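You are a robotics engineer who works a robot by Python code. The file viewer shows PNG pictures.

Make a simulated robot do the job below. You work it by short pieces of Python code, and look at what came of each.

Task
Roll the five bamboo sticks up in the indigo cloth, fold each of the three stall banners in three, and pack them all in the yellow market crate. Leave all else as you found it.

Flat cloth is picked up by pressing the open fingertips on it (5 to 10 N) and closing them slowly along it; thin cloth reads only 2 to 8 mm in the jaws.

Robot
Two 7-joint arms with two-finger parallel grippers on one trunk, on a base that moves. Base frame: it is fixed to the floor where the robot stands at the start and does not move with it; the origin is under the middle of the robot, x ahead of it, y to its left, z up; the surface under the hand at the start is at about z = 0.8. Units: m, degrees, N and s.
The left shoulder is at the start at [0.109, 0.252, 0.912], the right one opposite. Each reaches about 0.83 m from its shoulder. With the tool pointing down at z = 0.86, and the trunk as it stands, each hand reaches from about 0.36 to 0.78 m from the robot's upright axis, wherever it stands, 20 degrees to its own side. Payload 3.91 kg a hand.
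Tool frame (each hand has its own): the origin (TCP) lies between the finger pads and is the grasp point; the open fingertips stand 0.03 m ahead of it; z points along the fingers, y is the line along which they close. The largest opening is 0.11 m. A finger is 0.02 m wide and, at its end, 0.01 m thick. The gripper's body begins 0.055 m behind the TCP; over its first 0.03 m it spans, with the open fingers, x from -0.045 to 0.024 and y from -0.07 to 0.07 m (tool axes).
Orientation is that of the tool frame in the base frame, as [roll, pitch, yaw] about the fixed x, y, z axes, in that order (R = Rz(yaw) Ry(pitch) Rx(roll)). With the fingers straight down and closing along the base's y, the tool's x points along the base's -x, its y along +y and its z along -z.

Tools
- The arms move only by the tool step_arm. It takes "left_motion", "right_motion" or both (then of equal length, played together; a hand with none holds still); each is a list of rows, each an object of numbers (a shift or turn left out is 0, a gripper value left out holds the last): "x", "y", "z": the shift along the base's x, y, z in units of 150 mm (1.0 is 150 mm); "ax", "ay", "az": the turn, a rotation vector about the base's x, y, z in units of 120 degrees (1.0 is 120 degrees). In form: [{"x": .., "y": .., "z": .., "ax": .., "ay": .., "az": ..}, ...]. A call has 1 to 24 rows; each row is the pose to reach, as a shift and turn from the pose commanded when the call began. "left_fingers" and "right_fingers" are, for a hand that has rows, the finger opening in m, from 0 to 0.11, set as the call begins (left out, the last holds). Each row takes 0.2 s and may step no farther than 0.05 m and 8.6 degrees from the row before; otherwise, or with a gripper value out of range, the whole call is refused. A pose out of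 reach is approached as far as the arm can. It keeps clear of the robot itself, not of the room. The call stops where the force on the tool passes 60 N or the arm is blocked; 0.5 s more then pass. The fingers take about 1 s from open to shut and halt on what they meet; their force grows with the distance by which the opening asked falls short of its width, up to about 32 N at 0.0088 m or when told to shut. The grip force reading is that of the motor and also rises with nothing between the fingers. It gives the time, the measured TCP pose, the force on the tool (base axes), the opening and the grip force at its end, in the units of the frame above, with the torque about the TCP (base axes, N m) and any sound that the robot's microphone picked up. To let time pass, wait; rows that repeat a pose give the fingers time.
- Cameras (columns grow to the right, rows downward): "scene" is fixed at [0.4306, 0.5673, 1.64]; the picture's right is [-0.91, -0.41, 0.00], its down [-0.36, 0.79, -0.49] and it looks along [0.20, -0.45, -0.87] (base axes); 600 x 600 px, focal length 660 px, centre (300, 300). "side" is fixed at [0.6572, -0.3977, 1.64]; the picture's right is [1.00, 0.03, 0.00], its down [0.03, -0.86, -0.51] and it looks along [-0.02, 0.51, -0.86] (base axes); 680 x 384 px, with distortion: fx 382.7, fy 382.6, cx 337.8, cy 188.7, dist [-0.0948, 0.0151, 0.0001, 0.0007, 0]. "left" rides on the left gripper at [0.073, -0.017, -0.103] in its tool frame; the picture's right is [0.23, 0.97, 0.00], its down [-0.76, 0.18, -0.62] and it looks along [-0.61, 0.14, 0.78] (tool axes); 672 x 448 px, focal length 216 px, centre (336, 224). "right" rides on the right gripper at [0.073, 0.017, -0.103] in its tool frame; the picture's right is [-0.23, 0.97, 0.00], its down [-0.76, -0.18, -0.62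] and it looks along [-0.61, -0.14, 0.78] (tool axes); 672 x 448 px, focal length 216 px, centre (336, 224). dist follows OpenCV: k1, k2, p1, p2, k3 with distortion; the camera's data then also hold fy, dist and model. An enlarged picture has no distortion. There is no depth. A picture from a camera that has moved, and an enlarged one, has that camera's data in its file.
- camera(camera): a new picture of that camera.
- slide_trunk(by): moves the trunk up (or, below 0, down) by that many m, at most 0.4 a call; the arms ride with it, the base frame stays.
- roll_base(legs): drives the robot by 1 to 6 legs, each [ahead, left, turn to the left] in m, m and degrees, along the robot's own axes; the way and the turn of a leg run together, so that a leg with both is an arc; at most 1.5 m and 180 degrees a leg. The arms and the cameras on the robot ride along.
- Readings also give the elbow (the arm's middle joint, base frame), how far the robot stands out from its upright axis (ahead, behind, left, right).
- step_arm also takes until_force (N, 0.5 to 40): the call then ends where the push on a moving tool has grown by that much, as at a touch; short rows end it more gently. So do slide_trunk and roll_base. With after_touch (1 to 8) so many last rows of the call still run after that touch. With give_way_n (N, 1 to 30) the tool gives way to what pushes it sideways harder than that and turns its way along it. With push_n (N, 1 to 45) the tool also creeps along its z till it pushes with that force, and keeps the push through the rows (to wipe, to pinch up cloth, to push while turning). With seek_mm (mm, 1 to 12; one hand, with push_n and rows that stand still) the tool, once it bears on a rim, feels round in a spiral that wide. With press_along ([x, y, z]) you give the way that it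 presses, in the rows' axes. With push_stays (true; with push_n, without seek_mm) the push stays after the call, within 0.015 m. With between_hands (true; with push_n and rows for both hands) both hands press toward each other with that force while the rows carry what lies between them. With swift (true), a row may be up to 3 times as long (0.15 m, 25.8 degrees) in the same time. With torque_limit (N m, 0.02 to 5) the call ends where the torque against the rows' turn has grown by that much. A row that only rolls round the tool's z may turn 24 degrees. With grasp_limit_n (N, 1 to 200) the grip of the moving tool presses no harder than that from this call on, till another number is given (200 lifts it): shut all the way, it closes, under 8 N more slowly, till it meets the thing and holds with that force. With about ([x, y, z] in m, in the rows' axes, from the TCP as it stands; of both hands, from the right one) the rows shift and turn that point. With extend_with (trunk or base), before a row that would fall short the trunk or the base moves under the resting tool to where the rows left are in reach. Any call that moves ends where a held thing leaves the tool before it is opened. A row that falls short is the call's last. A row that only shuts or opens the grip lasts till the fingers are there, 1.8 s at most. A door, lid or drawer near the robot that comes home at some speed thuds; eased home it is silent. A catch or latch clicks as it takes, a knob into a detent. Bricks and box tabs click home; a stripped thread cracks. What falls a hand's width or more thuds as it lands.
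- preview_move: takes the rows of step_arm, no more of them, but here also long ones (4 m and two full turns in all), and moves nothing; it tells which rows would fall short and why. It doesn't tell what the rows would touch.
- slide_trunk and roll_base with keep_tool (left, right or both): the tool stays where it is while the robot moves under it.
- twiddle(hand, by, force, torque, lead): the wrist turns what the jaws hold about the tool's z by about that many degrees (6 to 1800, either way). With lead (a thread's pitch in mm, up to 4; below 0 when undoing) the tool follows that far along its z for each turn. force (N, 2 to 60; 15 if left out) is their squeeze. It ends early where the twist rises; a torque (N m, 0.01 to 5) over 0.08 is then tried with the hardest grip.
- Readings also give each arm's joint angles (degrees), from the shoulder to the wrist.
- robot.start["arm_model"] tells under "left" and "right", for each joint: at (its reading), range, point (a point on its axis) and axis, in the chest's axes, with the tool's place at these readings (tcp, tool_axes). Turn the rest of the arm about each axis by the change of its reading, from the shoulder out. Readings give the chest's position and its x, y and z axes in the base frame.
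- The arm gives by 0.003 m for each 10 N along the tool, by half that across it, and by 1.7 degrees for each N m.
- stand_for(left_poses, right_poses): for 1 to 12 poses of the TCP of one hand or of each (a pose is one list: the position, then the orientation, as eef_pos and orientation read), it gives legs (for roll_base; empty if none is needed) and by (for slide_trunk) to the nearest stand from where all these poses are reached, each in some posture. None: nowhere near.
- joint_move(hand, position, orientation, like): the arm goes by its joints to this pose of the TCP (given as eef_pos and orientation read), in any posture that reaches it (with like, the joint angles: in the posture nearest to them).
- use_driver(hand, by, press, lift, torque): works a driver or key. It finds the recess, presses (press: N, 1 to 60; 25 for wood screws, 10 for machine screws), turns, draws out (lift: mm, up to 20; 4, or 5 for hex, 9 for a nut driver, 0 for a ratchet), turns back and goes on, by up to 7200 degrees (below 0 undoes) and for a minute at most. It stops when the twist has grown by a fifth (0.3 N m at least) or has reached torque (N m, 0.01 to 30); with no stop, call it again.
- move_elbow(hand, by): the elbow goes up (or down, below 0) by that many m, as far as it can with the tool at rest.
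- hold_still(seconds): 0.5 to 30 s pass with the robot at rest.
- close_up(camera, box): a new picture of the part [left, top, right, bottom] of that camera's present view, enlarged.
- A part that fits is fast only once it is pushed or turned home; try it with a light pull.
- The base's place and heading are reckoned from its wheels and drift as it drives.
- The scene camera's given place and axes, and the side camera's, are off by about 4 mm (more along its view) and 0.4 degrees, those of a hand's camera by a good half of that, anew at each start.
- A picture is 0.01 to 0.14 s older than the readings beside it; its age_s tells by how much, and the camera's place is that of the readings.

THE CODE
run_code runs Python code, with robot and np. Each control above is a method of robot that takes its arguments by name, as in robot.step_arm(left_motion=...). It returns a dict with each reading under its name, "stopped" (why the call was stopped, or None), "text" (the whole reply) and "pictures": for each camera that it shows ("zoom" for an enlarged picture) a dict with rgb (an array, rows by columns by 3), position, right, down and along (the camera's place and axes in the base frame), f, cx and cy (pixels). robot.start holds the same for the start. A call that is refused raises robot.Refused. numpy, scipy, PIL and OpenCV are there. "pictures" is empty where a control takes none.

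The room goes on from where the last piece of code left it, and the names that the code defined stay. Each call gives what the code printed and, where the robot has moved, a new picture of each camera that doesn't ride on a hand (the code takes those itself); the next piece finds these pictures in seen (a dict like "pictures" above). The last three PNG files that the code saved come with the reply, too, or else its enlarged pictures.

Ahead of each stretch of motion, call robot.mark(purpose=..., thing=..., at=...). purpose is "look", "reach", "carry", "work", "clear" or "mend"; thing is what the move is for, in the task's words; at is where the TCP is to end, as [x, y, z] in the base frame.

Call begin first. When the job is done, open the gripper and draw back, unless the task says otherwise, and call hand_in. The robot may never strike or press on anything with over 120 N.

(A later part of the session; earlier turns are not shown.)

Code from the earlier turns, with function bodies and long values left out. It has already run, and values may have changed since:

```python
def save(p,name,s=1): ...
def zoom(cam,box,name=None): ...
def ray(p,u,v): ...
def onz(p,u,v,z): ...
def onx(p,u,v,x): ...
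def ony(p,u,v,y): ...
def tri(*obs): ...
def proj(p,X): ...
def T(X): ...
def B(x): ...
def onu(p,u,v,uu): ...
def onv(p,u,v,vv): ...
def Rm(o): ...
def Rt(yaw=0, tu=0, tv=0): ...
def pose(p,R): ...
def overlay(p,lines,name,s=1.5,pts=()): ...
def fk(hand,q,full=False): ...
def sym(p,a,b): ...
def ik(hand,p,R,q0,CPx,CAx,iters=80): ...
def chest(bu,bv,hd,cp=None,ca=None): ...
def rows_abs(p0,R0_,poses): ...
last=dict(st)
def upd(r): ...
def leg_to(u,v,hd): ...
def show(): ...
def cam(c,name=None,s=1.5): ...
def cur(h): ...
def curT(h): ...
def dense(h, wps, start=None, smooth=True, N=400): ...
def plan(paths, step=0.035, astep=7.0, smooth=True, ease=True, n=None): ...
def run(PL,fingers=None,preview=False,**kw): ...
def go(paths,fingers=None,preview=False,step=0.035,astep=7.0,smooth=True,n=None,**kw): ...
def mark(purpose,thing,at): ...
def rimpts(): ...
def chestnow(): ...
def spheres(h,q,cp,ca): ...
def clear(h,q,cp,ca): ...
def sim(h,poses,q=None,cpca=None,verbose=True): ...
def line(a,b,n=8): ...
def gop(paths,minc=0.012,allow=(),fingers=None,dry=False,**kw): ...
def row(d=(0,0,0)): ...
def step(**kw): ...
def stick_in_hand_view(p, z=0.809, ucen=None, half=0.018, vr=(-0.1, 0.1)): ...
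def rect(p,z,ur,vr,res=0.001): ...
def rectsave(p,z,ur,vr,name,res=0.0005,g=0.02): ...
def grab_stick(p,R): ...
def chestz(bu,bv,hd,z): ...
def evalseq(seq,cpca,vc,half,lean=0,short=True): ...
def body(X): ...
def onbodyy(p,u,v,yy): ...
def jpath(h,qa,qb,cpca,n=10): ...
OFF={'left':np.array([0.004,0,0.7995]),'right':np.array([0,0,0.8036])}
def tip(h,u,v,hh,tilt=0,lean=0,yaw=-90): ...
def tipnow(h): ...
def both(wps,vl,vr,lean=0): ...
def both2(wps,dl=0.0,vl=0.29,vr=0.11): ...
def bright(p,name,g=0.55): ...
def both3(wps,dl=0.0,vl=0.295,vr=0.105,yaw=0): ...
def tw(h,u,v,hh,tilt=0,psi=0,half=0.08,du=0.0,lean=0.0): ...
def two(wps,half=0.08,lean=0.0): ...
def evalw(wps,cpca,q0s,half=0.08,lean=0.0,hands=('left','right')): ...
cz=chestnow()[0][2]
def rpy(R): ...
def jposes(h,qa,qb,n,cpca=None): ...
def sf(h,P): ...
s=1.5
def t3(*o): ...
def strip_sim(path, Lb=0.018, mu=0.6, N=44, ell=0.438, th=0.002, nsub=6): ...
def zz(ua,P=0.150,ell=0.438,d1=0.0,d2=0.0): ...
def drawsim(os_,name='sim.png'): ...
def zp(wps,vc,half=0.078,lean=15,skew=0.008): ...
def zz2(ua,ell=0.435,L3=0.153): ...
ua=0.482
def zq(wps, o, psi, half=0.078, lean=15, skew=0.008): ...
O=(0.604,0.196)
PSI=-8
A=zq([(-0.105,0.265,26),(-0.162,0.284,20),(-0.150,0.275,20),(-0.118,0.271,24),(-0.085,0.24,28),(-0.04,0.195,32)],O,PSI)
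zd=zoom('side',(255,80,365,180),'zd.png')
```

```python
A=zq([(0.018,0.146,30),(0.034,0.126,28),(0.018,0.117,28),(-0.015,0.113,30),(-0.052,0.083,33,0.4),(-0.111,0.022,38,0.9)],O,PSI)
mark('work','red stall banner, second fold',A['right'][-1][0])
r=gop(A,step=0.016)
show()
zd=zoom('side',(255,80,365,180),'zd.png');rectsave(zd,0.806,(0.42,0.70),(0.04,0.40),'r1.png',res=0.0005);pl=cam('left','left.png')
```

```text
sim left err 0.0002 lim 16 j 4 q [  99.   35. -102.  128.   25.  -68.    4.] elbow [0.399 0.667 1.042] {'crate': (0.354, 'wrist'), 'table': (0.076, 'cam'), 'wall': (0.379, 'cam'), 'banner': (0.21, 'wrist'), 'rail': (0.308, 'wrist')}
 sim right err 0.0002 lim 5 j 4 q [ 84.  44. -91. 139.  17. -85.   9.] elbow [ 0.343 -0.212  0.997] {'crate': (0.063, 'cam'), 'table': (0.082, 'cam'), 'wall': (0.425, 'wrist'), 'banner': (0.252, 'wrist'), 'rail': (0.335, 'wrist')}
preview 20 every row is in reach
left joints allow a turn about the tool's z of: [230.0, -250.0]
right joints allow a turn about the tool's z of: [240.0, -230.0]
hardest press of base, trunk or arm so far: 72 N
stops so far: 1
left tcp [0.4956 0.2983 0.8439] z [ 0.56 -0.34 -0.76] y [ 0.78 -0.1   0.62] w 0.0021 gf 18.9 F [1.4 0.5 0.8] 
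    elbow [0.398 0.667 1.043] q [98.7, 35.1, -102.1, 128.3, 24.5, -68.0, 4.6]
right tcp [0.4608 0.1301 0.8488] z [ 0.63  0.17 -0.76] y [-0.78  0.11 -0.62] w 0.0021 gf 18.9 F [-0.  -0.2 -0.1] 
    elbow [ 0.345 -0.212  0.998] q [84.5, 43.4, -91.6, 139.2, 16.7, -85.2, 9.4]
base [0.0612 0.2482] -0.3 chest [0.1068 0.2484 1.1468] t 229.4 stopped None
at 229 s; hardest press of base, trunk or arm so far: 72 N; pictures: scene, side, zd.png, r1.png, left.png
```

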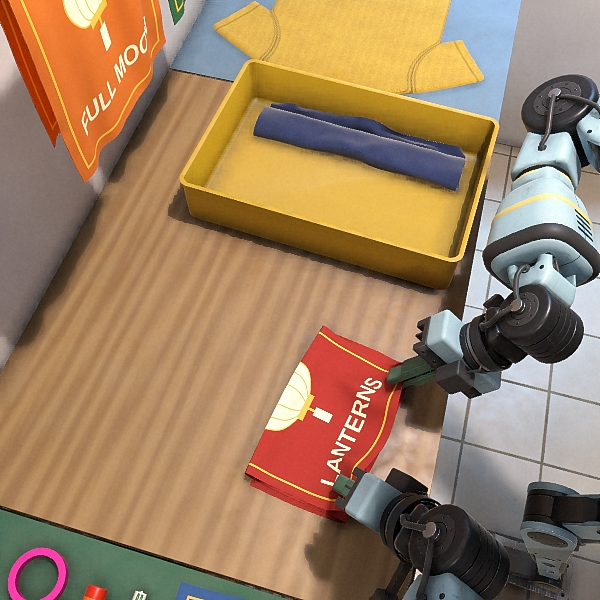

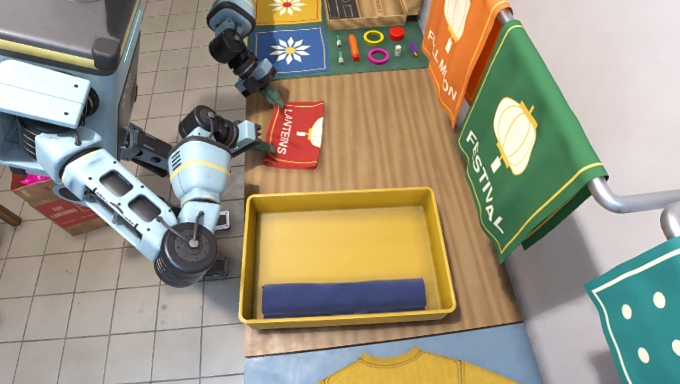

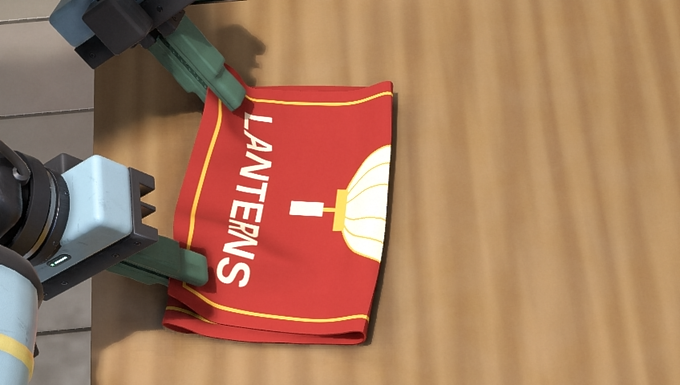

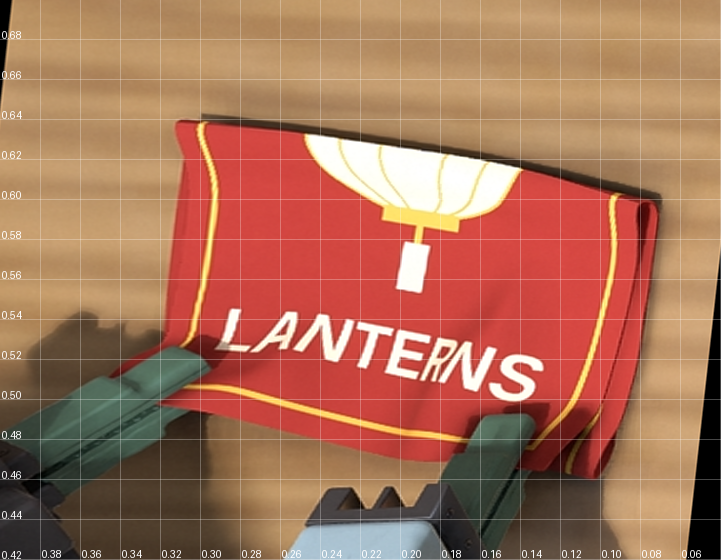

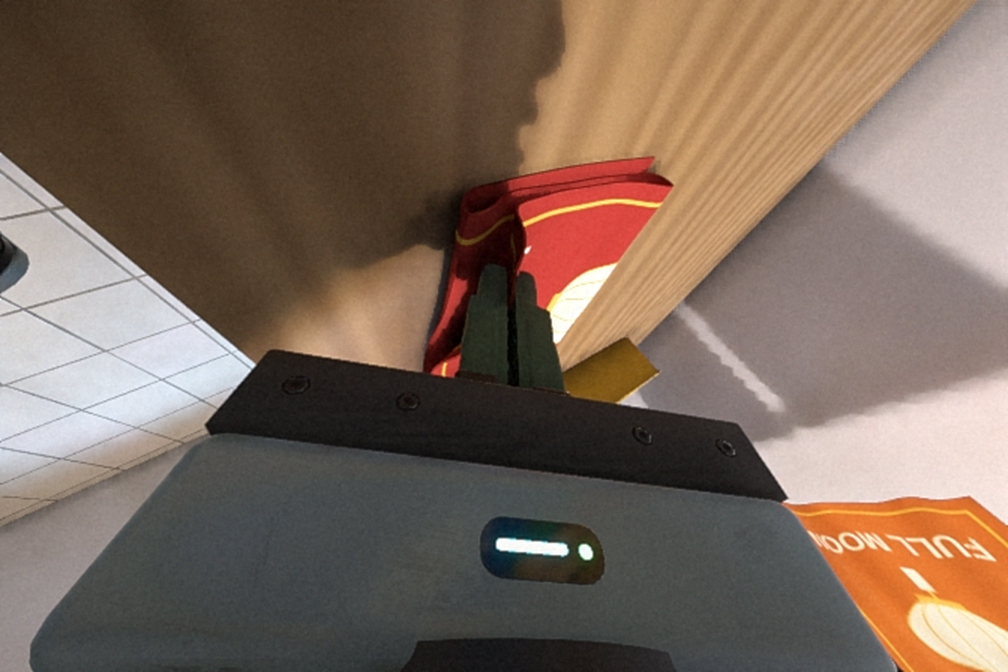

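```python
def zr_(x,h,t,o,psi,half,lean,dul=0.0):
    c,s_=np.cos(np.radians(psi)),np.sin(np.radians(psi))
    return {hd:tw(hd,o[0]+c*x,o[1]+s_*x,h,t,psi,half=half,du=dul*sg,lean=lean) for hd,sg in(('left',1),('right',-1))}
def cat(*L): return {h:[a[h] for a in L] for h in('left','right')}
A=cat(zr_(-0.128,0.040,34,O,-8,0.079,13,0.003),zr_(-0.135,0.056,22,O,-8.5,0.077,7,0.001),zr_(-0.127,0.048,9,O,-9,0.074,2))
mark('clear','red stall banner, folded',A['right'][-1][0])
r=gop(A,step=0.014,astep=6,fingers={'left':0.036,'right':0.036},grasp_limit_n=200)
show()
zd=zoom('side',(255,80,365,180),'zd.png');rectsave(zd,0.806,(0.42,0.70),(0.04,0.40),'r1.png',res=0.0005);pl=cam('left','left.png');pr=cam('right','right.png')
```

```text
sim left err 0.0 lim 13 j 4 q [109.  24. -95. 115.  72. -82.  -7.] elbow [0.438 0.608 1.094] {'crate': (0.327, 'wrist'), 'table': (0.082, 'cam'), 'wall': (0.484, 'wrist'), 'banner': (0.313, 'fore'), 'rail': (0.411, 'fore')}
 sim right err 0.0 lim 2 j 4 q [ 93.  33. -78. 126.  63. -99.   6.] elbow [ 0.395 -0.163  1.025] {'crate': (0.069, 'elbow'), 'table': (0.09, 'cam'), 'wall': (0.513, 'wrist'), 'banner': (0.342, 'wrist'), 'rail': (0.437, 'wrist')}
preview 8 every row is in reach
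left joints allow a turn about the tool's z of: [170.0, -190.0]
right joints allow a turn about the tool's z of: [170.0, -190.0]
hardest press of base, trunk or arm so far: 72 N
stops so far: 1
left tcp [0.4899 0.2904 0.8775] z [ 0.15 -0.06 -0.99] y [ 0.98 -0.16  0.16] w 0.036 gf 0.0 F [0.1 0.1 0.4] 
    elbow [0.439 0.609 1.093] q [109.0, 24.2, -94.8, 114.6, 71.6, -82.5, -7.2]
right tcp [0.4617 0.1428 0.8815] z [ 0.15  0.01 -0.99] y [-0.98  0.16 -0.15] w 0.036 gf 0.1 F [ 0.1 -0.1  0.2] 
    elbow [ 0.395 -0.163  1.024] q [92.9, 33.4, -78.0, 125.5, 63.9, -98.9, 5.9]
base [0.0612 0.2482] -0.3 chest [0.107  0.2487 1.1465] t 231.4 stopped None
at 231 s; hardest press of base, trunk or arm so far: 72 N; pictures: scene, side, r1.png, left.png, right.png
```

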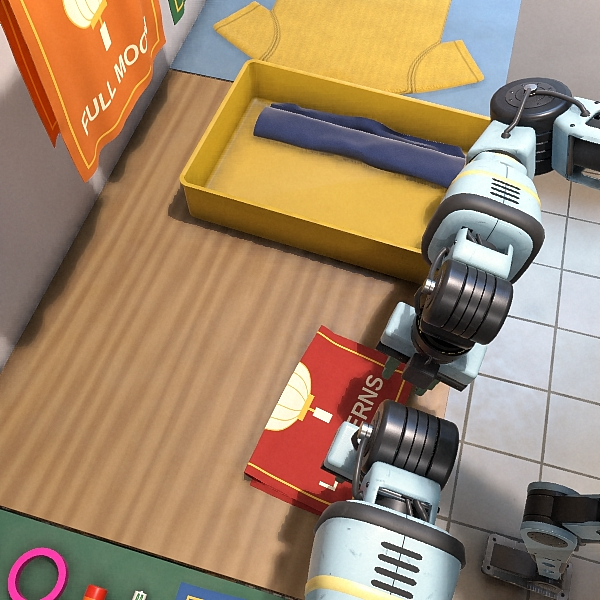

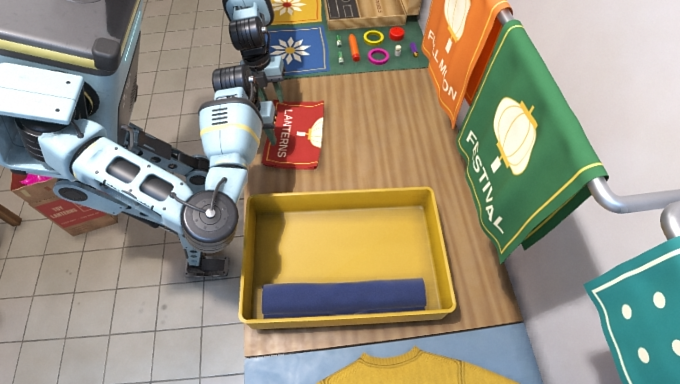

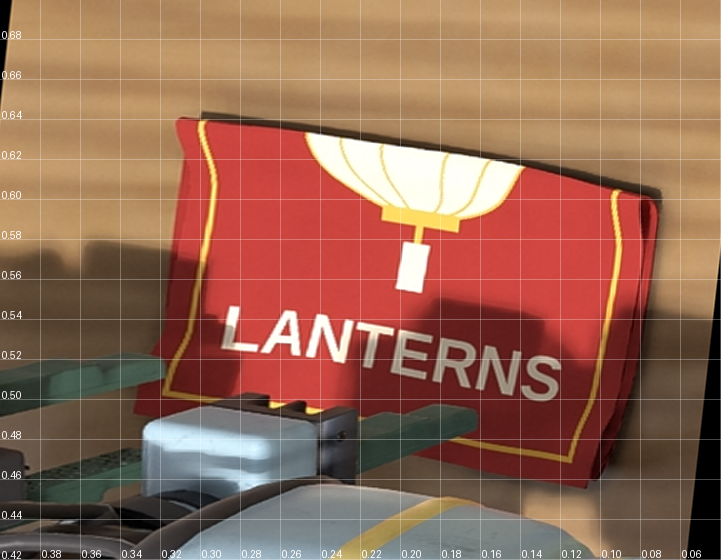

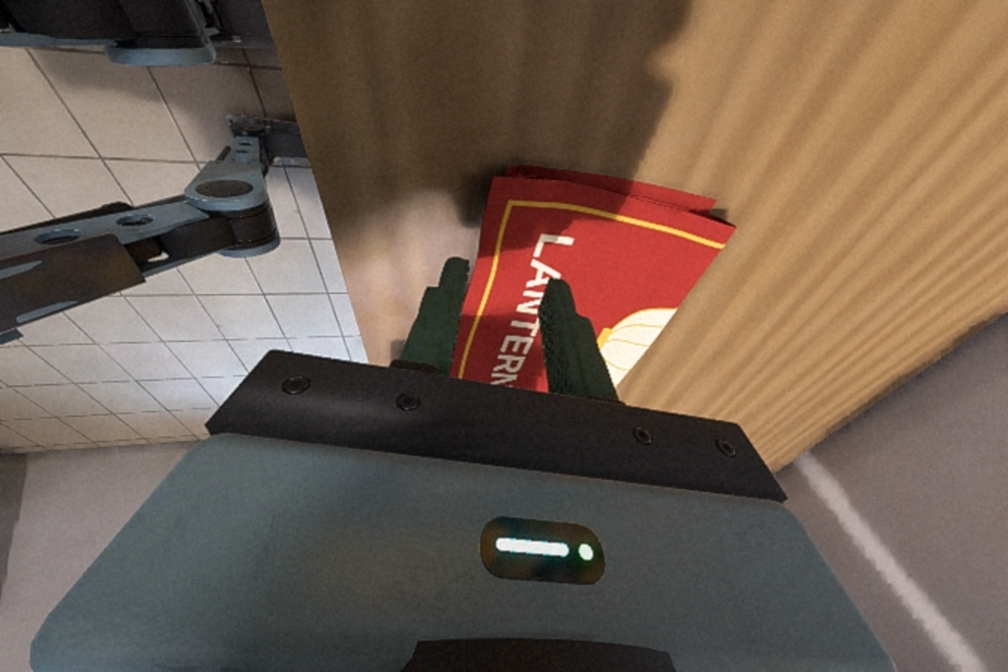

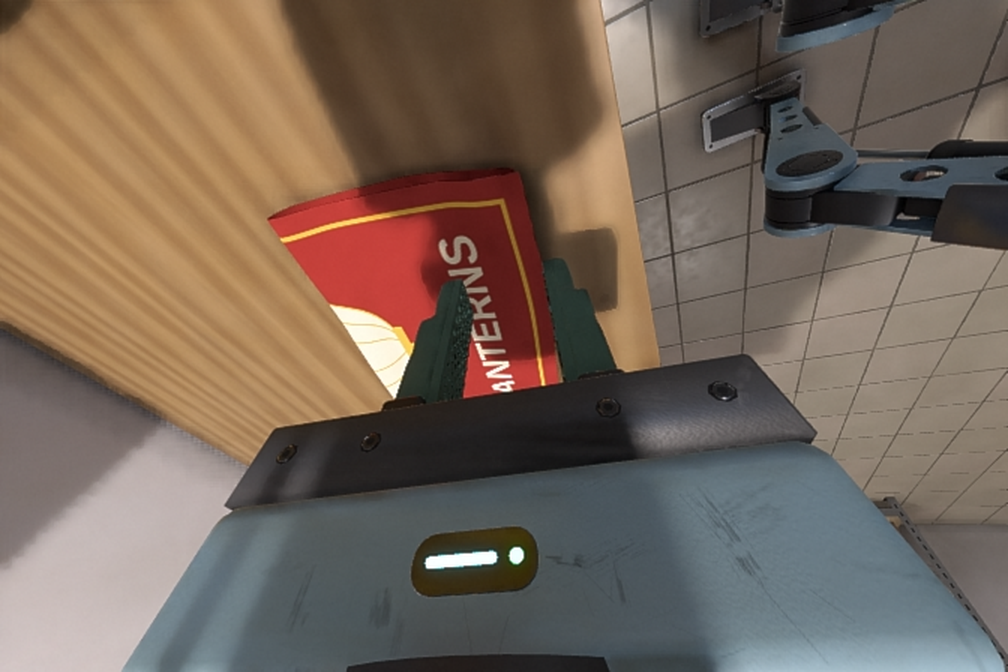

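```python
for h,p,pts in(('left',pl,[(493,178),(480,235),(468,290),(455,360)]),('right',pr,[(519,172),(530,220),(543,280),(556,360)])):
    print(h,[(T(onz(p,x/s,y/s,OFF[h][2]+0.011))-OFF[h]).round(3)[:2].tolist() for x,y in pts])
print('fold1 L',T(onz(pl,508/s,167/s,0.804))-OFF['left'],'R',T(onz(pr,512/s,170/s,0.808))-OFF['right'])
print(tipnow('left'),tipnow('right'))
qs={h:np.array(last[h+'_joint angles']) for h in('left','right')}
for bu,bv,hd in[(0.08,-0.04,0),(0.08,0.0,-20),(0.12,0.05,-30)]:
    print('==',bu,bv,hd)
    cc=chestz(bu,bv,hd,cz);cc=(cc[0]+B([0.008,0,0]),cc[1])
    c_,s_=np.cos(np.radians(hd)),np.sin(np.radians(hd))
    seq=[(bu+0.44*c_+0.03*s_,bv+0.44*s_-0.03*c_,0.24,10,-9+hd),(0.57,-0.17,0.24,15,-60),(0.58,-0.22,0.16,15,-92.6),(0.585,-0.085,0.012,0,-92.6)]
    o=evalw(seq,cc,qs,half=0.072)
```

```text
left [[0.488, 0.325], [0.483, 0.296], [0.476, 0.261], [0.467, 0.202]]
right [[0.45, 0.108], [0.452, 0.132], [0.457, 0.168], [0.468, 0.235]]
fold1 L [0.4961 0.328  0.0045] R [0.4538 0.1078 0.0044]
[0.4904 0.2885 0.0484] [0.4663 0.1432 0.0483]
== 0.08 -0.04 0
left [128.  22. -80. 108.  93. -98. -12.] 0.0001
   (0.57, -0.17, 0.24, 15, -60) [125.   0. -79.  69.  90. -88. -81.] err 0.0 elb [0.47 0.18 1.18] cr 0.266 tab 0.311 ban 0.132
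   (0.58, -0.22, 0.16, 15, -92.6) [ 120.  -22.  -82.   25.   94.  -84. -134.] err 0.032 elb [0.44 0.06 1.15] cr 0.207 tab 0.264 ban 0.06
   (0.585, -0.085, 0.012, 0, -92.6) [ 109.   -6.  -95.   50.   85.  -81. -126.] err 0.0 elb [0.47 0.15 1.08] cr 0.052 tab 0.124 ban 0.08
right [ 116.   27.  -65.  118.   90. -114.    7.] 0.0002
   (0.57, -0.17, 0.24, 15, -60) [ 127.   34.  -77.  118.   96. -114.   54.] err 0.0 elb [ 0.43 -0.45  1.19] cr 0.214 tab 0.273 ban 0.293
   (0.58, -0.22, 0.16, 15, -92.6) [ 120.   35.  -84.  116.   92. -110.   84.] err 0.0 elb [ 0.43 -0.46  1.15] cr 0.19 tab 0.267 ban 0.262
   (0.585, -0.085, 0.012, 0, -92.6) [103.  21. -90. 105.  75. -88.  87.] err 0.0 elb [ 0.45 -0.38  1.05] cr 0.053 tab 0.129 ban 0.26
== 0.08 0.0 -20
left [128.  21. -80. 108.  93. -98. -12.] 0.0001
   (0.57, -0.17, 0.24, 15, -60) [125.  24. -79.  89.  89. -90. -64.] err 0.0 elb [0.56 0.21 1.18] cr 0.266 tab 0.297 ban 0.131
   (0.58, -0.22, 0.16, 15, -92.6) [ 117.    8.  -81.   63.   89.  -83. -108.] err 0.0 elb [0.55 0.12 1.13] cr 0.214 tab 0.263 ban 0.076
   (0.585, -0.085, 0.012, 0, -92.6) [ 108.   22.  -92.   76.   82.  -82. -107.] err 0.0 elb [0.56 0.2  1.08] cr 0.052 tab 0.124 ban 0.08
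right [ 116.   27.  -64.  118.   90. -114.    7.] 0.0002
   (0.57, -0.17, 0.24, 15, -60) [ 123.   15.  -75.  102.   85. -114.   34.] err 0.0 elb [ 0.34 -0.42  1.17] cr 0.249 tab 0.284 ban 0.293
   (0.58, -0.22, 0.16, 15, -92.6) [ 116.   14.  -80.   98.   82. -113.   64.] err 0.0 elb [ 0.35 -0.42  1.13] cr 0.19 tab 0.26 ban 0.262
   (0.585, -0.085, 0.012, 0, -92.6) [ 99.   2. -86.  89.  71. -93.  68.] err 0.0 elb [ 0.36 -0.35  1.03] cr 0.053 tab 0.129 ban 0.26
== 0.12 0.05 -30
left [128.  21. -80. 108.  93. -98. -12.] 0.0001
   (0.57, -0.17, 0.24, 15, -60) [125.  30. -79.  99.  89. -92. -51.] err 0.0 elb [0.63 0.21 1.18] cr 0.266 tab 0.288 ban 0.126
   (0.58, -0.22, 0.16, 15, -92.6) [117.  17. -81.  76.  88. -83. -94.] err 0.0 elb [0.62 0.14 1.13] cr 0.214 tab 0.263 ban 0.076
   (0.585, -0.085, 0.012, 0, -92.6) [107.  30. -92.  90.  80. -82. -93.] err 0.0 elb [0.63 0.22 1.08] cr 0.052 tab 0.124 ban 0.08
right [ 116.   28.  -64.  118.   90. -114.    7.] 0.0002
   (0.57, -0.17, 0.24, 15, -60) [ 122.   13.  -73.  103.   83. -114.   27.] err 0.0 elb [ 0.31 -0.4   1.16] cr 0.244 tab 0.298 ban 0.293
   (0.58, -0.22, 0.16, 15, -92.6) [ 114.   12.  -79.   99.   79. -114.   57.] err 0.0 elb [ 0.32 -0.4   1.12] cr 0.19 tab 0.259 ban 0.262
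   (0.585, -0.085, 0.012, 0, -92.6) [ 97.   1. -85.  92.  69. -95.  62.] err 0.0 elb [ 0.33 -0.33  1.02] cr 0.053 tab 0.129 ban 0.26
at 231 s; hardest press of base, trunk or arm so far: 72 N; pictures: none, as the robot has not moved
```

```python
def pin(h,u,v,hh,t,psi,lean=0): return tw(h,u,v,hh,t,psi,half=0,lean=lean)
G={'left':[pin('left',0.4995,0.286,0.028,8,-10),pin('left',0.4995,0.286,0.007,8,-10)],'right':[pin('right',0.472,0.143,0.028,8,-10),pin('right',0.472,0.143,0.007,8,-10)]}
mark('reach','red stall banner, folded',G['right'][-1][0])
r=gop(G,step=0.014,fingers={'left':0.041,'right':0.041})
r=step(left_motion=[row()]*5,right_motion=[row()]*5,push_n=6)
show();print(tipnow('left'),tipnow('right'))
zl=zoom('left',(240,100,450,290),'zl.png'); zr=zoom('right',(230,100,440,290),'zr.png')
```

```text
sim left err 0.0002 lim 31 j 4 q [106.  21. -98. 109.  69. -81. -10.] elbow [0.44  0.594 1.074] {'crate': (0.3, 'wrist'), 'table': (0.116, 'cam'), 'wall': (0.472, 'wrist'), 'banner': (0.305, 'wrist'), 'rail': (0.411, 'fore')}
 sim right err 0.0002 lim 16 j 6 q [ 90.  32. -82. 121.  59. -97.   5.] elbow [ 0.392 -0.156  1.008] {'crate': (0.063, 'elbow'), 'table': (0.12, 'cam'), 'wall': (0.503, 'wrist'), 'banner': (0.336, 'wrist'), 'rail': (0.436, 'wrist')}
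preview 5 every row is in reach
left joints allow a turn about the tool's z of: [170.0, -200.0]
right joints allow a turn about the tool's z of: [180.0, -190.0]
hardest press of base, trunk or arm so far: 72 N
stops so far: 1
left tcp [0.4998 0.2875 0.8323] z [ 0.14 -0.02 -0.99] y [ 0.98 -0.17  0.14] w 0.0408 gf 0.0 F [0.3 0.7 4.7] 
    elbow [0.438 0.595 1.07 ] q [105.2, 21.6, -97.8, 108.4, 68.1, -80.7, -10.1]
right tcp [0.4684 0.1427 0.8369] z [ 0.14 -0.02 -0.99] y [-0.97  0.17 -0.15] w 0.0408 gf 0.0 F [ 0.4 -1.2  8. ] 
    elbow [ 0.39  -0.156  1.005] q [89.4, 32.2, -81.6, 120.7, 58.5, -96.5, 4.5]
base [0.0612 0.2482] -0.3 chest [0.1061 0.2483 1.1466] t 234.1 stopped None
[0.4999 0.2867 0.0031] [0.4728 0.1421 0.0036]
at 234 s; hardest press of base, trunk or arm so far: 72 N; pictures: scene, side, zl.png, zr.png
```

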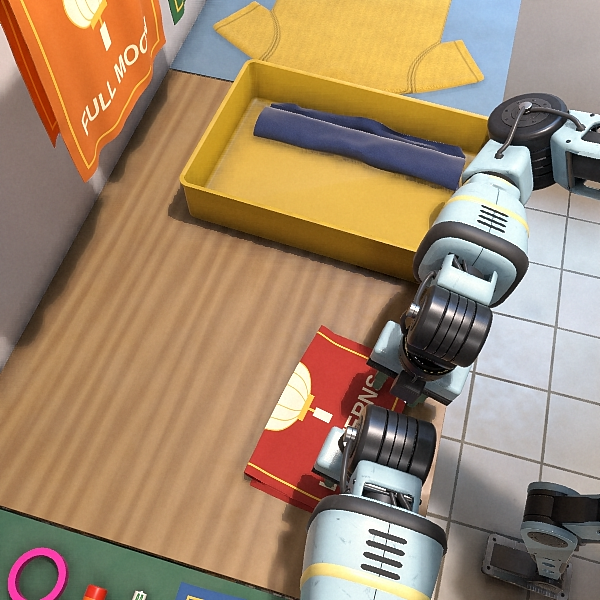

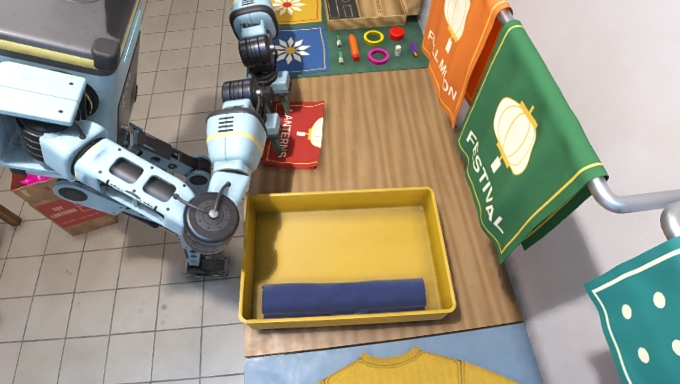

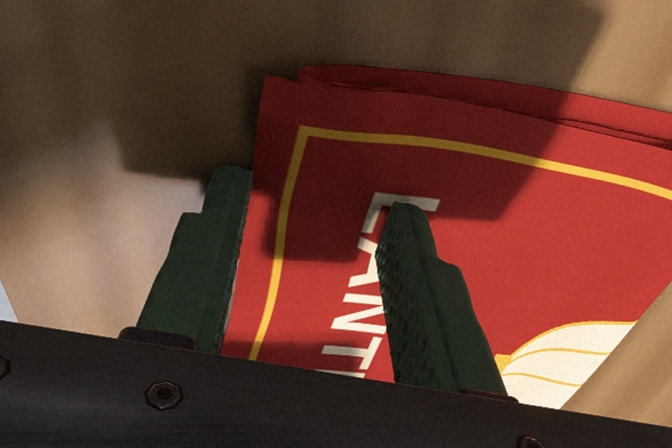

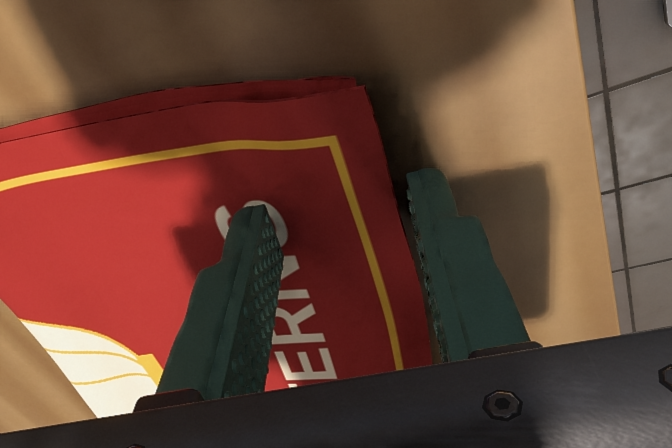

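```python
def closerows(psi,ds=(0.004,0.007,0.010,0.013,0.015,0.016,0.016,0.016,0.016)):
    c,s_=np.cos(np.radians(psi)),np.sin(np.radians(psi))
    return [row([c*d,s_*d,0]) for d in ds]
r=step(left_motion=closerows(-10),right_motion=closerows(-10),left_fingers=0.0,right_fingers=0.0,grasp_limit_n=18,push_n=6)
show();print(tipnow('left'),tipnow('right'))
zl=zoom('left',(240,100,450,290),'zl.png'); zr=zoom('right',(230,100,440,290),'zr.png');zd=zoom('side',(255,80,365,180),'zd.png')
```

```text
left tcp [0.5161 0.2833 0.8308] z [ 0.14 -0.02 -0.99] y [ 0.98 -0.17  0.14] w 0.0021 gf 20.0 F [-1.1 -0.   6.7] 
    elbow [0.44  0.587 1.069] q [105.2, 20.4, -97.4, 104.5, 68.7, -80.1, -12.8]
right tcp [0.4847 0.1404 0.8347] z [ 0.14 -0.02 -0.99] y [-0.98  0.17 -0.15] w 0.003 gf 19.9 F [-1.3 -0.2  6.9] 
    elbow [ 0.39  -0.156  1.007] q [89.8, 32.2, -81.2, 117.7, 58.8, -95.2, 1.4]
base [0.0612 0.2482] -0.3 chest [0.1057 0.2486 1.1467] t 236.6 stopped None
[0.5162 0.2826 0.0016] [0.489  0.1397 0.0014]
at 237 s; hardest press of base, trunk or arm so far: 72 N; pictures: scene, side, zl.png, zr.png, zd.png
```

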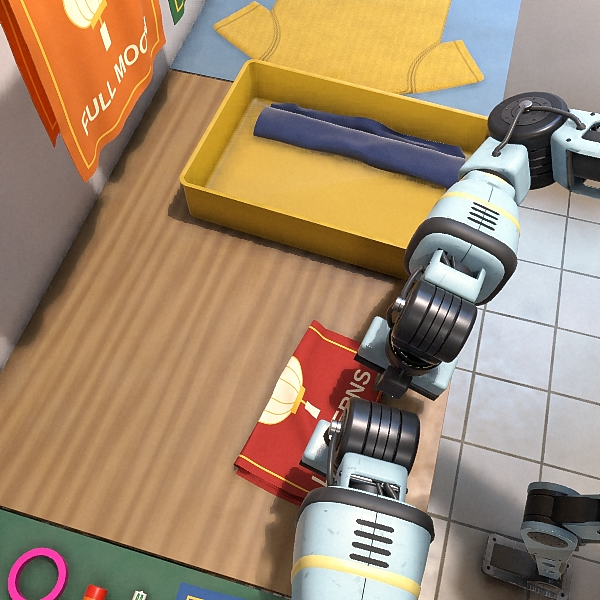

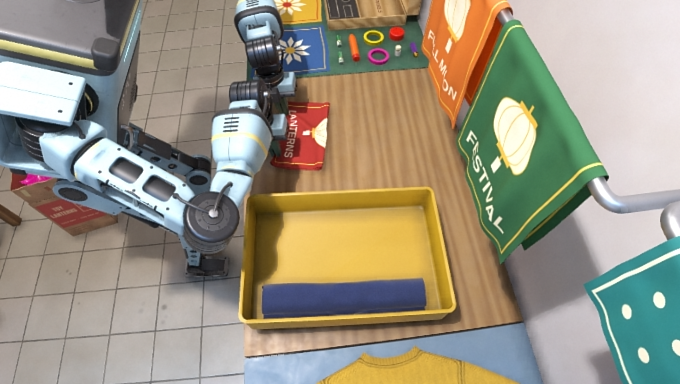

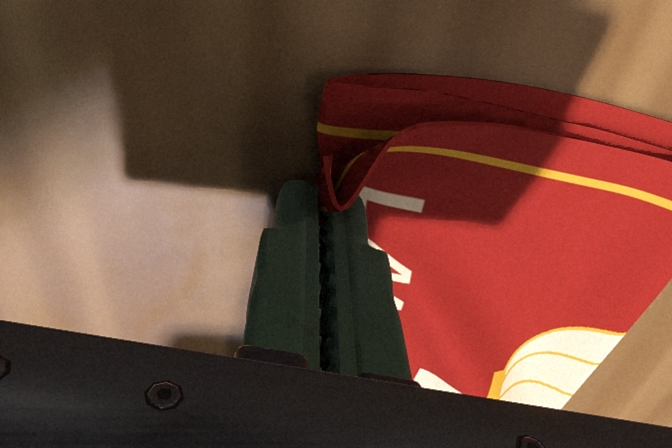

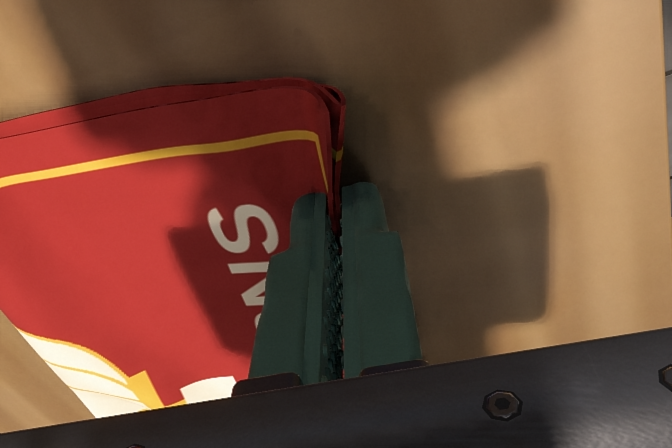

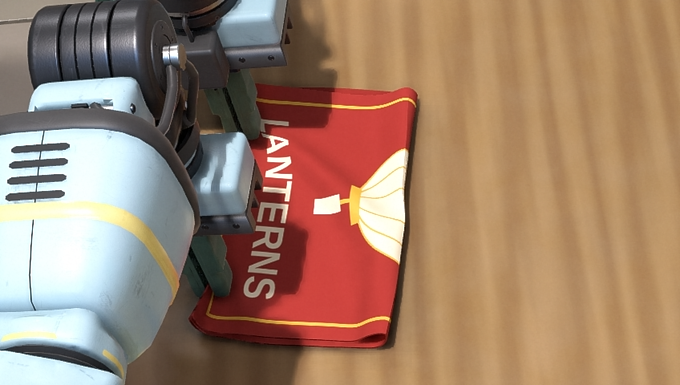

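```python
def shift2(d):
    return {h:[(T(cur(h)[0])+np.array(x),cur(h)[1]) for x in d] for h in('left','right')}
A=shift2([(0.012,-0.002,0.04)])
mark('carry','red stall banner into the yellow crate',A['right'][-1][0])
r=gop(A,step=0.014)
show()
zl=zoom('left',(220,80,470,290),'zl.png'); zr=zoom('right',(210,80,460,290),'zr.png');zs=zoom('scene',(220,300,440,540),'zs.png')
```

```text
sim left err 0.0001 lim 32 j 6 q [109.  20. -94. 104.  73. -83. -15.] elbow [0.444 0.587 1.091] {'crate': (0.298, 'wrist'), 'table': (0.118, 'cam'), 'wall': (0.443, 'wrist'), 'banner': (0.274, 'wrist'), 'rail': (0.386, 'wrist')}
 sim right err 0.0001 lim 17 j 6 q [ 94.  32. -78. 118.  64. -98.   1.] elbow [ 0.399 -0.156  1.027] {'crate': (0.066, 'elbow'), 'table': (0.122, 'cam'), 'wall': (0.476, 'wrist'), 'banner': (0.306, 'wrist'), 'rail': (0.41, 'wrist')}
preview 4 every row is in reach
left joints allow a turn about the tool's z of: [160.0, -200.0]
right joints allow a turn about the tool's z of: [180.0, -180.0]
hardest press of base, trunk or arm so far: 72 N
stops so far: 1
left tcp [0.528  0.2817 0.8679] z [ 0.13 -0.02 -0.99] y [ 0.98 -0.17  0.14] w 0.0021 gf 19.1 F [ 0.1 -0.1  0.1] 
    elbow [0.444 0.588 1.088] q [108.3, 20.3, -94.3, 104.1, 72.9, -83.2, -14.5]
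right tcp [0.4967 0.1383 0.8718] z [ 0.14 -0.02 -0.99] y [-0.98  0.17 -0.14] w 0.0027 gf 19.5 F [ 0.1 -0.1 -0.2] 
    elbow [ 0.4   -0.156  1.025] q [93.2, 32.0, -77.9, 117.6, 63.7, -98.5, 0.5]
base [0.0612 0.2482] -0.3 chest [0.1068 0.2483 1.1465] t 237.8 stopped None
at 238 s; hardest press of base, trunk or arm so far: 72 N; pictures: scene, side, zl.png, zr.png, zs.png
```

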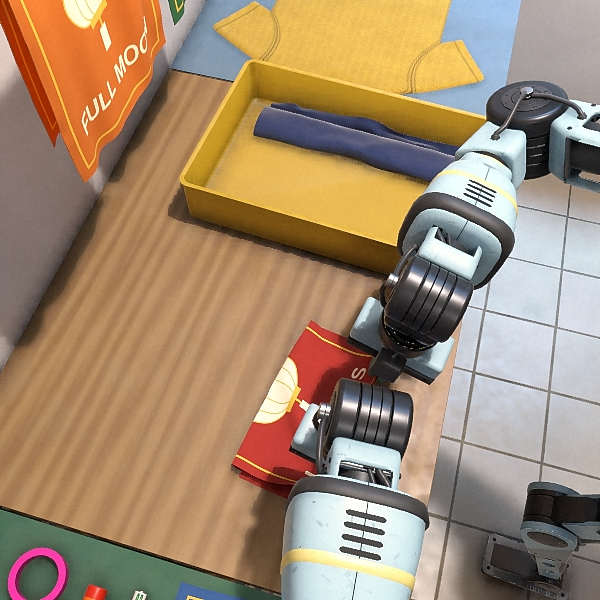

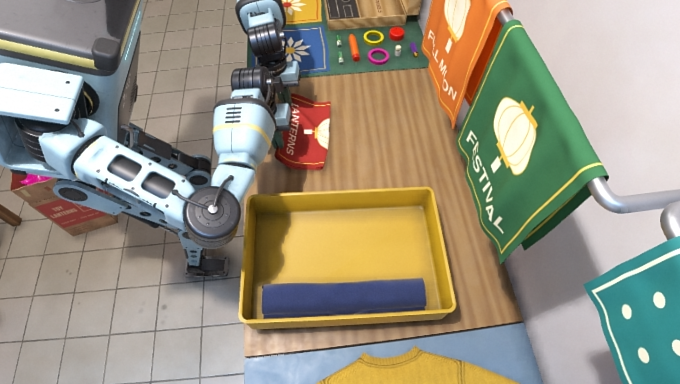

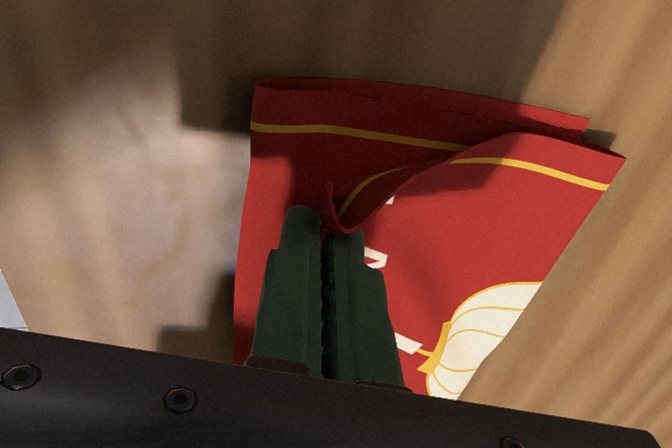

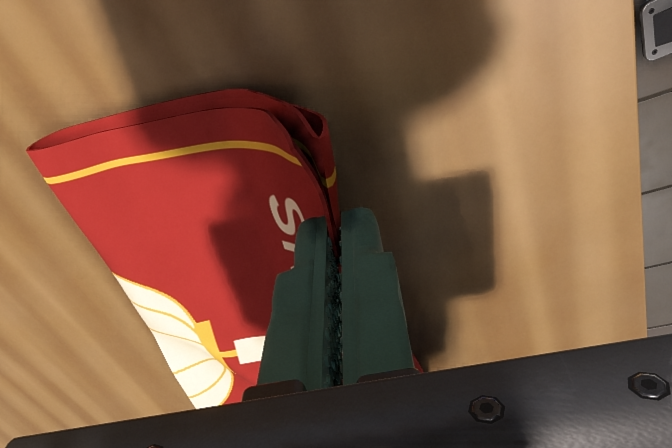

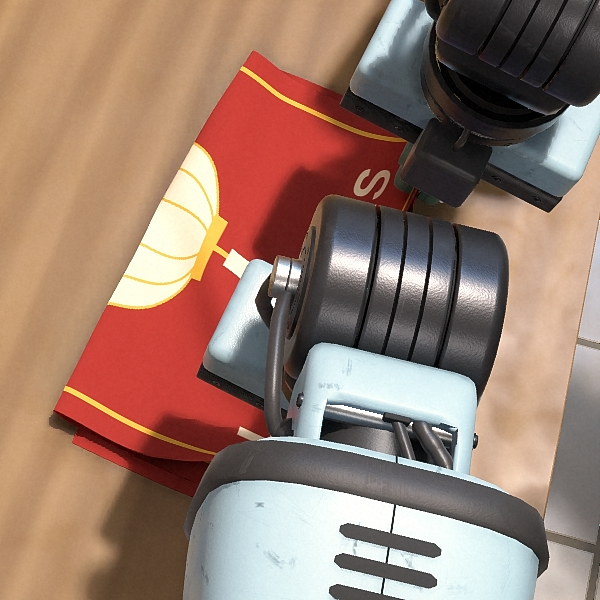

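```python
print([(T(onz(zl,x,y,OFF['left'][2]+0.006))-OFF['left']).round(3)[:2].tolist() for x,y in[(255,90),(250,130),(243,200),(236,270),(234,340)]])
print([(T(onz(zl,x,y,OFF['left'][2]+0.012))-OFF['left']).round(3)[:2].tolist() for x,y in[(255,90),(250,130),(243,200),(236,270),(234,340)]])
print(tipnow('left'),tipnow('right'))
```

```text
[[0.51, 0.317], [0.508, 0.304], [0.505, 0.278], [0.5, 0.246], [0.497, 0.205]]
[[0.51, 0.319], [0.508, 0.306], [0.505, 0.281], [0.501, 0.25], [0.498, 0.211]]
[0.528  0.2811 0.0387] [0.5009 0.1376 0.0385]
at 238 s; hardest press of base, trunk or arm so far: 72 N; pictures: none, as the robot has not moved
```

```python
A={'left':[pin('left',0.520,0.281,0.012,0,-10)],'right':[pin('right',0.493,0.139,0.006,6,-10)]}
mark('mend','red stall banner, left grip',A['left'][-1][0])
r=gop(A,step=0.014)
r=gop({'left':[pin('left',0.518,0.281,0.012,0,-10),pin('left',0.518,0.281,0.012,0,-10),pin('left',0.518,0.281,0.004,0,-10)]},n=4,fingers={'left':0.041},grasp_limit_n=200) if False else step(left_motion=[row([-0.002,0,0]),row([-0.002,0,0]),row([-0.002,0,-0.005]),row([-0.002,0,-0.008])],left_fingers=0.041)
show();print(tipnow('left'),tipnow('right'))
zl=zoom('left',(240,100,450,290),'zl.png')
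```

```text
sim left err 0.0001 lim 32 j 6 q [106.  18. -95.  98.  78. -83. -20.] elbow [0.444 0.576 1.072] {'crate': (0.295, 'wrist'), 'table': (0.125, 'cam'), 'wall': (0.421, 'wrist'), 'banner': (0.258, 'wrist'), 'rail': (0.387, 'wrist')}
 sim right err 0.0001 lim 17 j 6 q [ 90.  32. -80. 116.  62. -96.  -0.] elbow [ 0.393 -0.155  1.009] {'crate': (0.063, 'elbow'), 'table': (0.12, 'cam'), 'wall': (0.475, 'wrist'), 'banner': (0.306, 'wrist'), 'rail': (0.414, 'wrist')}
preview 4 every row is in reach
left joints allow a turn about the tool's z of: [150.0, -200.0]
right joints allow a turn about the tool's z of: [180.0, -180.0]
hardest press of base, trunk or arm so far: 72 N
stops so far: 1
left tcp [0.5224 0.2818 0.8334] z [ 0.01  0.   -1.  ] y [ 0.99 -0.17  0.01] w 0.0411 gf 0.0 F [0.  0.1 0.3] 
    elbow [0.443 0.577 1.067] q [104.6, 18.4, -94.8, 97.7, 77.0, -83.3, -19.1]
right tcp [0.4899 0.1396 0.8394] z [ 0.11 -0.02 -0.99] y [-0.98  0.17 -0.11] w 0.0027 gf 19.0 F [-0.1 -0.2  0.3] 
    elbow [ 0.393 -0.155  1.008] q [90.0, 31.7, -79.7, 115.9, 61.4, -96.2, 0.2]
base [0.0612 0.2482] -0.3 chest [0.1068 0.2484 1.1465] t 240.1 stopped None
[0.5186 0.2818 0.0039] [0.4932 0.1388 0.006 ]
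at 240 s; hardest press of base, trunk or arm so far: 72 N; pictures: scene, side, zl.png
```

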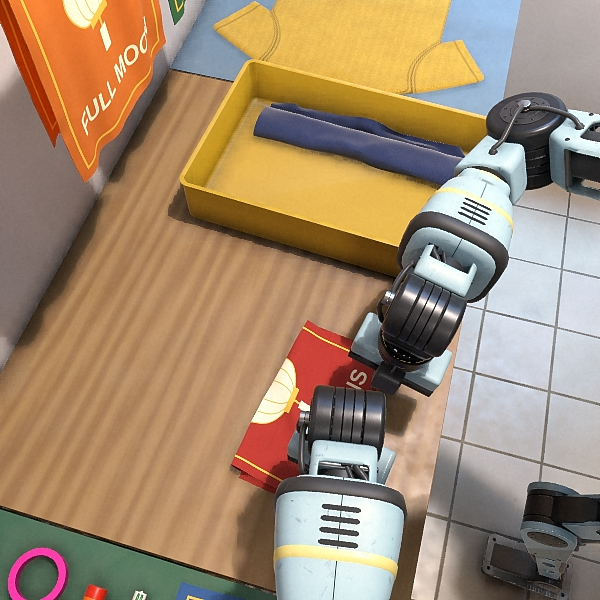

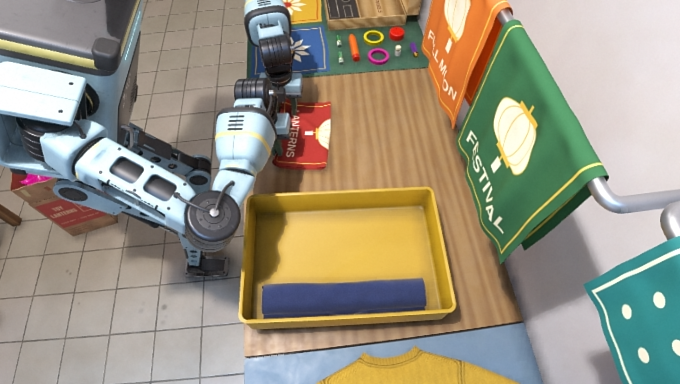

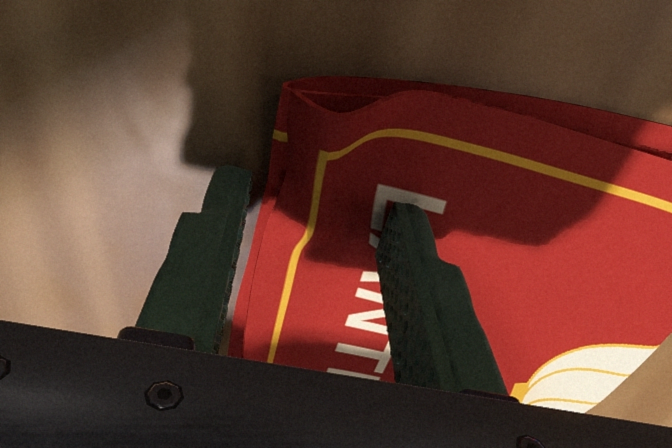

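```python
r=step(left_motion=[row()]*4,push_n=7);print(tipnow('left'),T(last['left_force']))
r=step(left_motion=closerows(-10,(0.004,0.007,0.010,0.013,0.016,0.018,0.018,0.018,0.018)),left_fingers=0.0,grasp_limit_n=18,push_n=7)
show();print(tipnow('left'),tipnow('right'))
zl=zoom('left',(240,100,450,290),'zl.png')
```

```text
[0.5191 0.2816 0.0014] [-1.6247  1.3455  9.5   ]
left tcp [0.5401 0.2777 0.8312] z [ 0.01 -0.   -1.  ] y [ 0.98 -0.18  0.01] w 0.0036 gf 18.6 F [-0.2 -0.4  6.8] 
    elbow [0.445 0.568 1.065] q [104.3, 17.0, -94.2, 93.2, 77.1, -82.9, -22.5]
right tcp [0.4898 0.1398 0.8394] z [ 0.11 -0.02 -0.99] y [-0.98  0.17 -0.11] w 0.0027 gf 18.9 F [0.2 0.5 0.3] 
    elbow [ 0.393 -0.155  1.008] q [90.0, 31.7, -79.6, 115.9, 61.4, -96.1, 0.2]
base [0.0612 0.2482] -0.3 chest [0.1067 0.2483 1.1464] t 243.3 stopped None
[0.5364 0.2777 0.0017] [0.4931 0.1391 0.006 ]
at 243 s; hardest press of base, trunk or arm so far: 72 N; pictures: scene, side, zl.png
```

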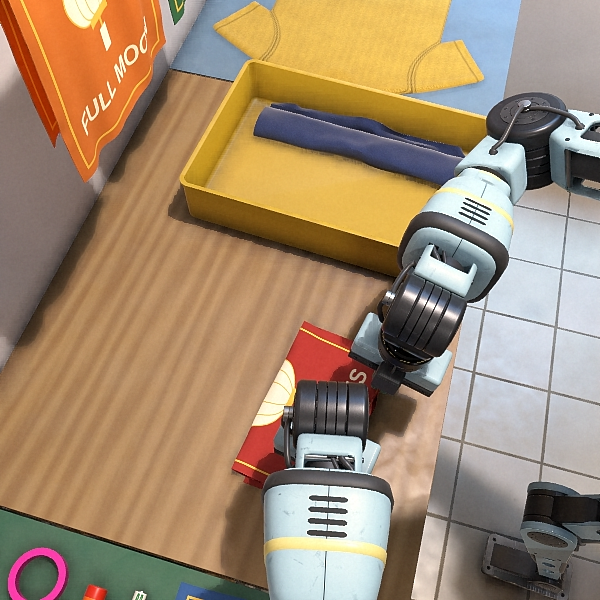

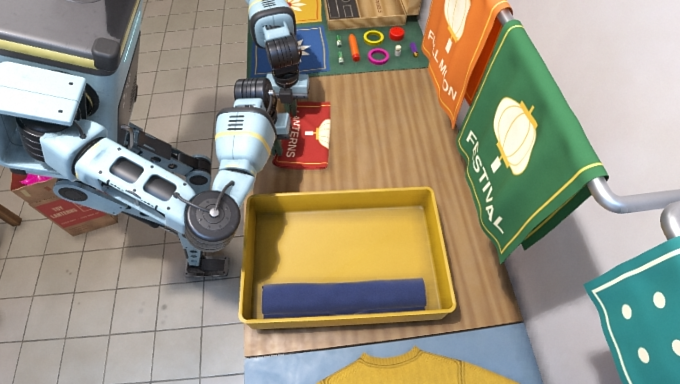

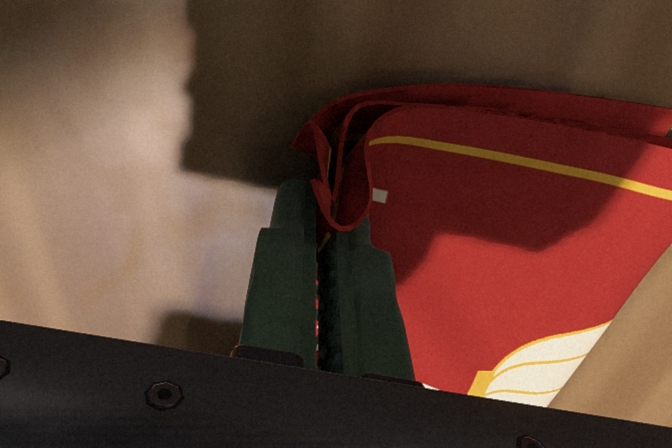

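```python
def pk(u,v,h,t,psi,f,half,skew,lean=0):
    return {hd:tw(hd,u,v,h-sg*skew*(1-f)/2,t,psi,half=half,du=sg*skew*f/2,lean=lean) for hd,sg in(('left',1),('right',-1))}
HF,SK=0.071,0.016
A=cat(pk(0.535,0.205,0.06,6,-10,0.6,HF,SK),pk(0.565,0.195,0.14,10,-12,0.1,HF,SK),pk(0.565,0.185,0.24,14,-18,0,HF,SK))
mark('carry','red stall banner into the yellow crate',A['right'][-1][0])
r=gop(A,step=0.022)
show()
zl=zoom('left',(100,0,560,330),'zl.png'); zr=zoom('right',(120,0,580,330),'zr.png');zd=zoom('side',(230,20,400,180),'zd.png')
```

```text
sim left err 0.0001 lim 22 j 6 q [124.  15. -81.  92.  86. -93. -31.] elbow [0.451 0.559 1.186] {'crate': (0.294, 'wrist'), 'table': (0.125, 'cam'), 'wall': (0.398, 'wrist'), 'banner': (0.225, 'wrist'), 'rail': (0.262, 'wrist')}
 sim right err 0.0002 lim 1 j 6 q [ 116.   29.  -66.  111.   83. -114.    5.] elbow [ 0.427 -0.143  1.145] {'crate': (0.068, 'elbow'), 'table': (0.132, 'cam'), 'wall': (0.432, 'wrist'), 'banner': (0.259, 'wrist'), 'rail': (0.302, 'wrist')}
preview 13 every row is in reach
left joints allow a turn about the tool's z of: [140.0, -210.0]
right joints allow a turn about the tool's z of: [160.0, -170.0]
hardest press of base, trunk or arm so far: 72 N
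stops so far: 1
left tcp [0.5839 0.2551 1.0571] z [ 0.22 -0.07 -0.97] y [ 0.93 -0.3   0.23] w 0.0036 gf 18.3 F [0.7 0.1 0. ] 
    elbow [0.451 0.558 1.185] q [124.4, 15.2, -81.8, 92.1, 86.2, -93.0, -31.0]
right tcp [0.5366 0.1194 1.0802] z [ 0.22 -0.07 -0.97] y [-0.93  0.3  -0.24] w 0.0027 gf 19.0 F [-0.2 -0.1 -0.4] 
    elbow [ 0.412 -0.159  1.207] q [129.5, 32.6, -82.6, 110.6, 91.6, -100.9, 5.2]
base [0.0612 0.2482] -0.3 chest [0.1069 0.2484 1.1464] t 246.4 stopped None
at 247 s; hardest press of base, trunk or arm so far: 72 N; pictures: scene, side, zl.png, zr.png, zd.png
```

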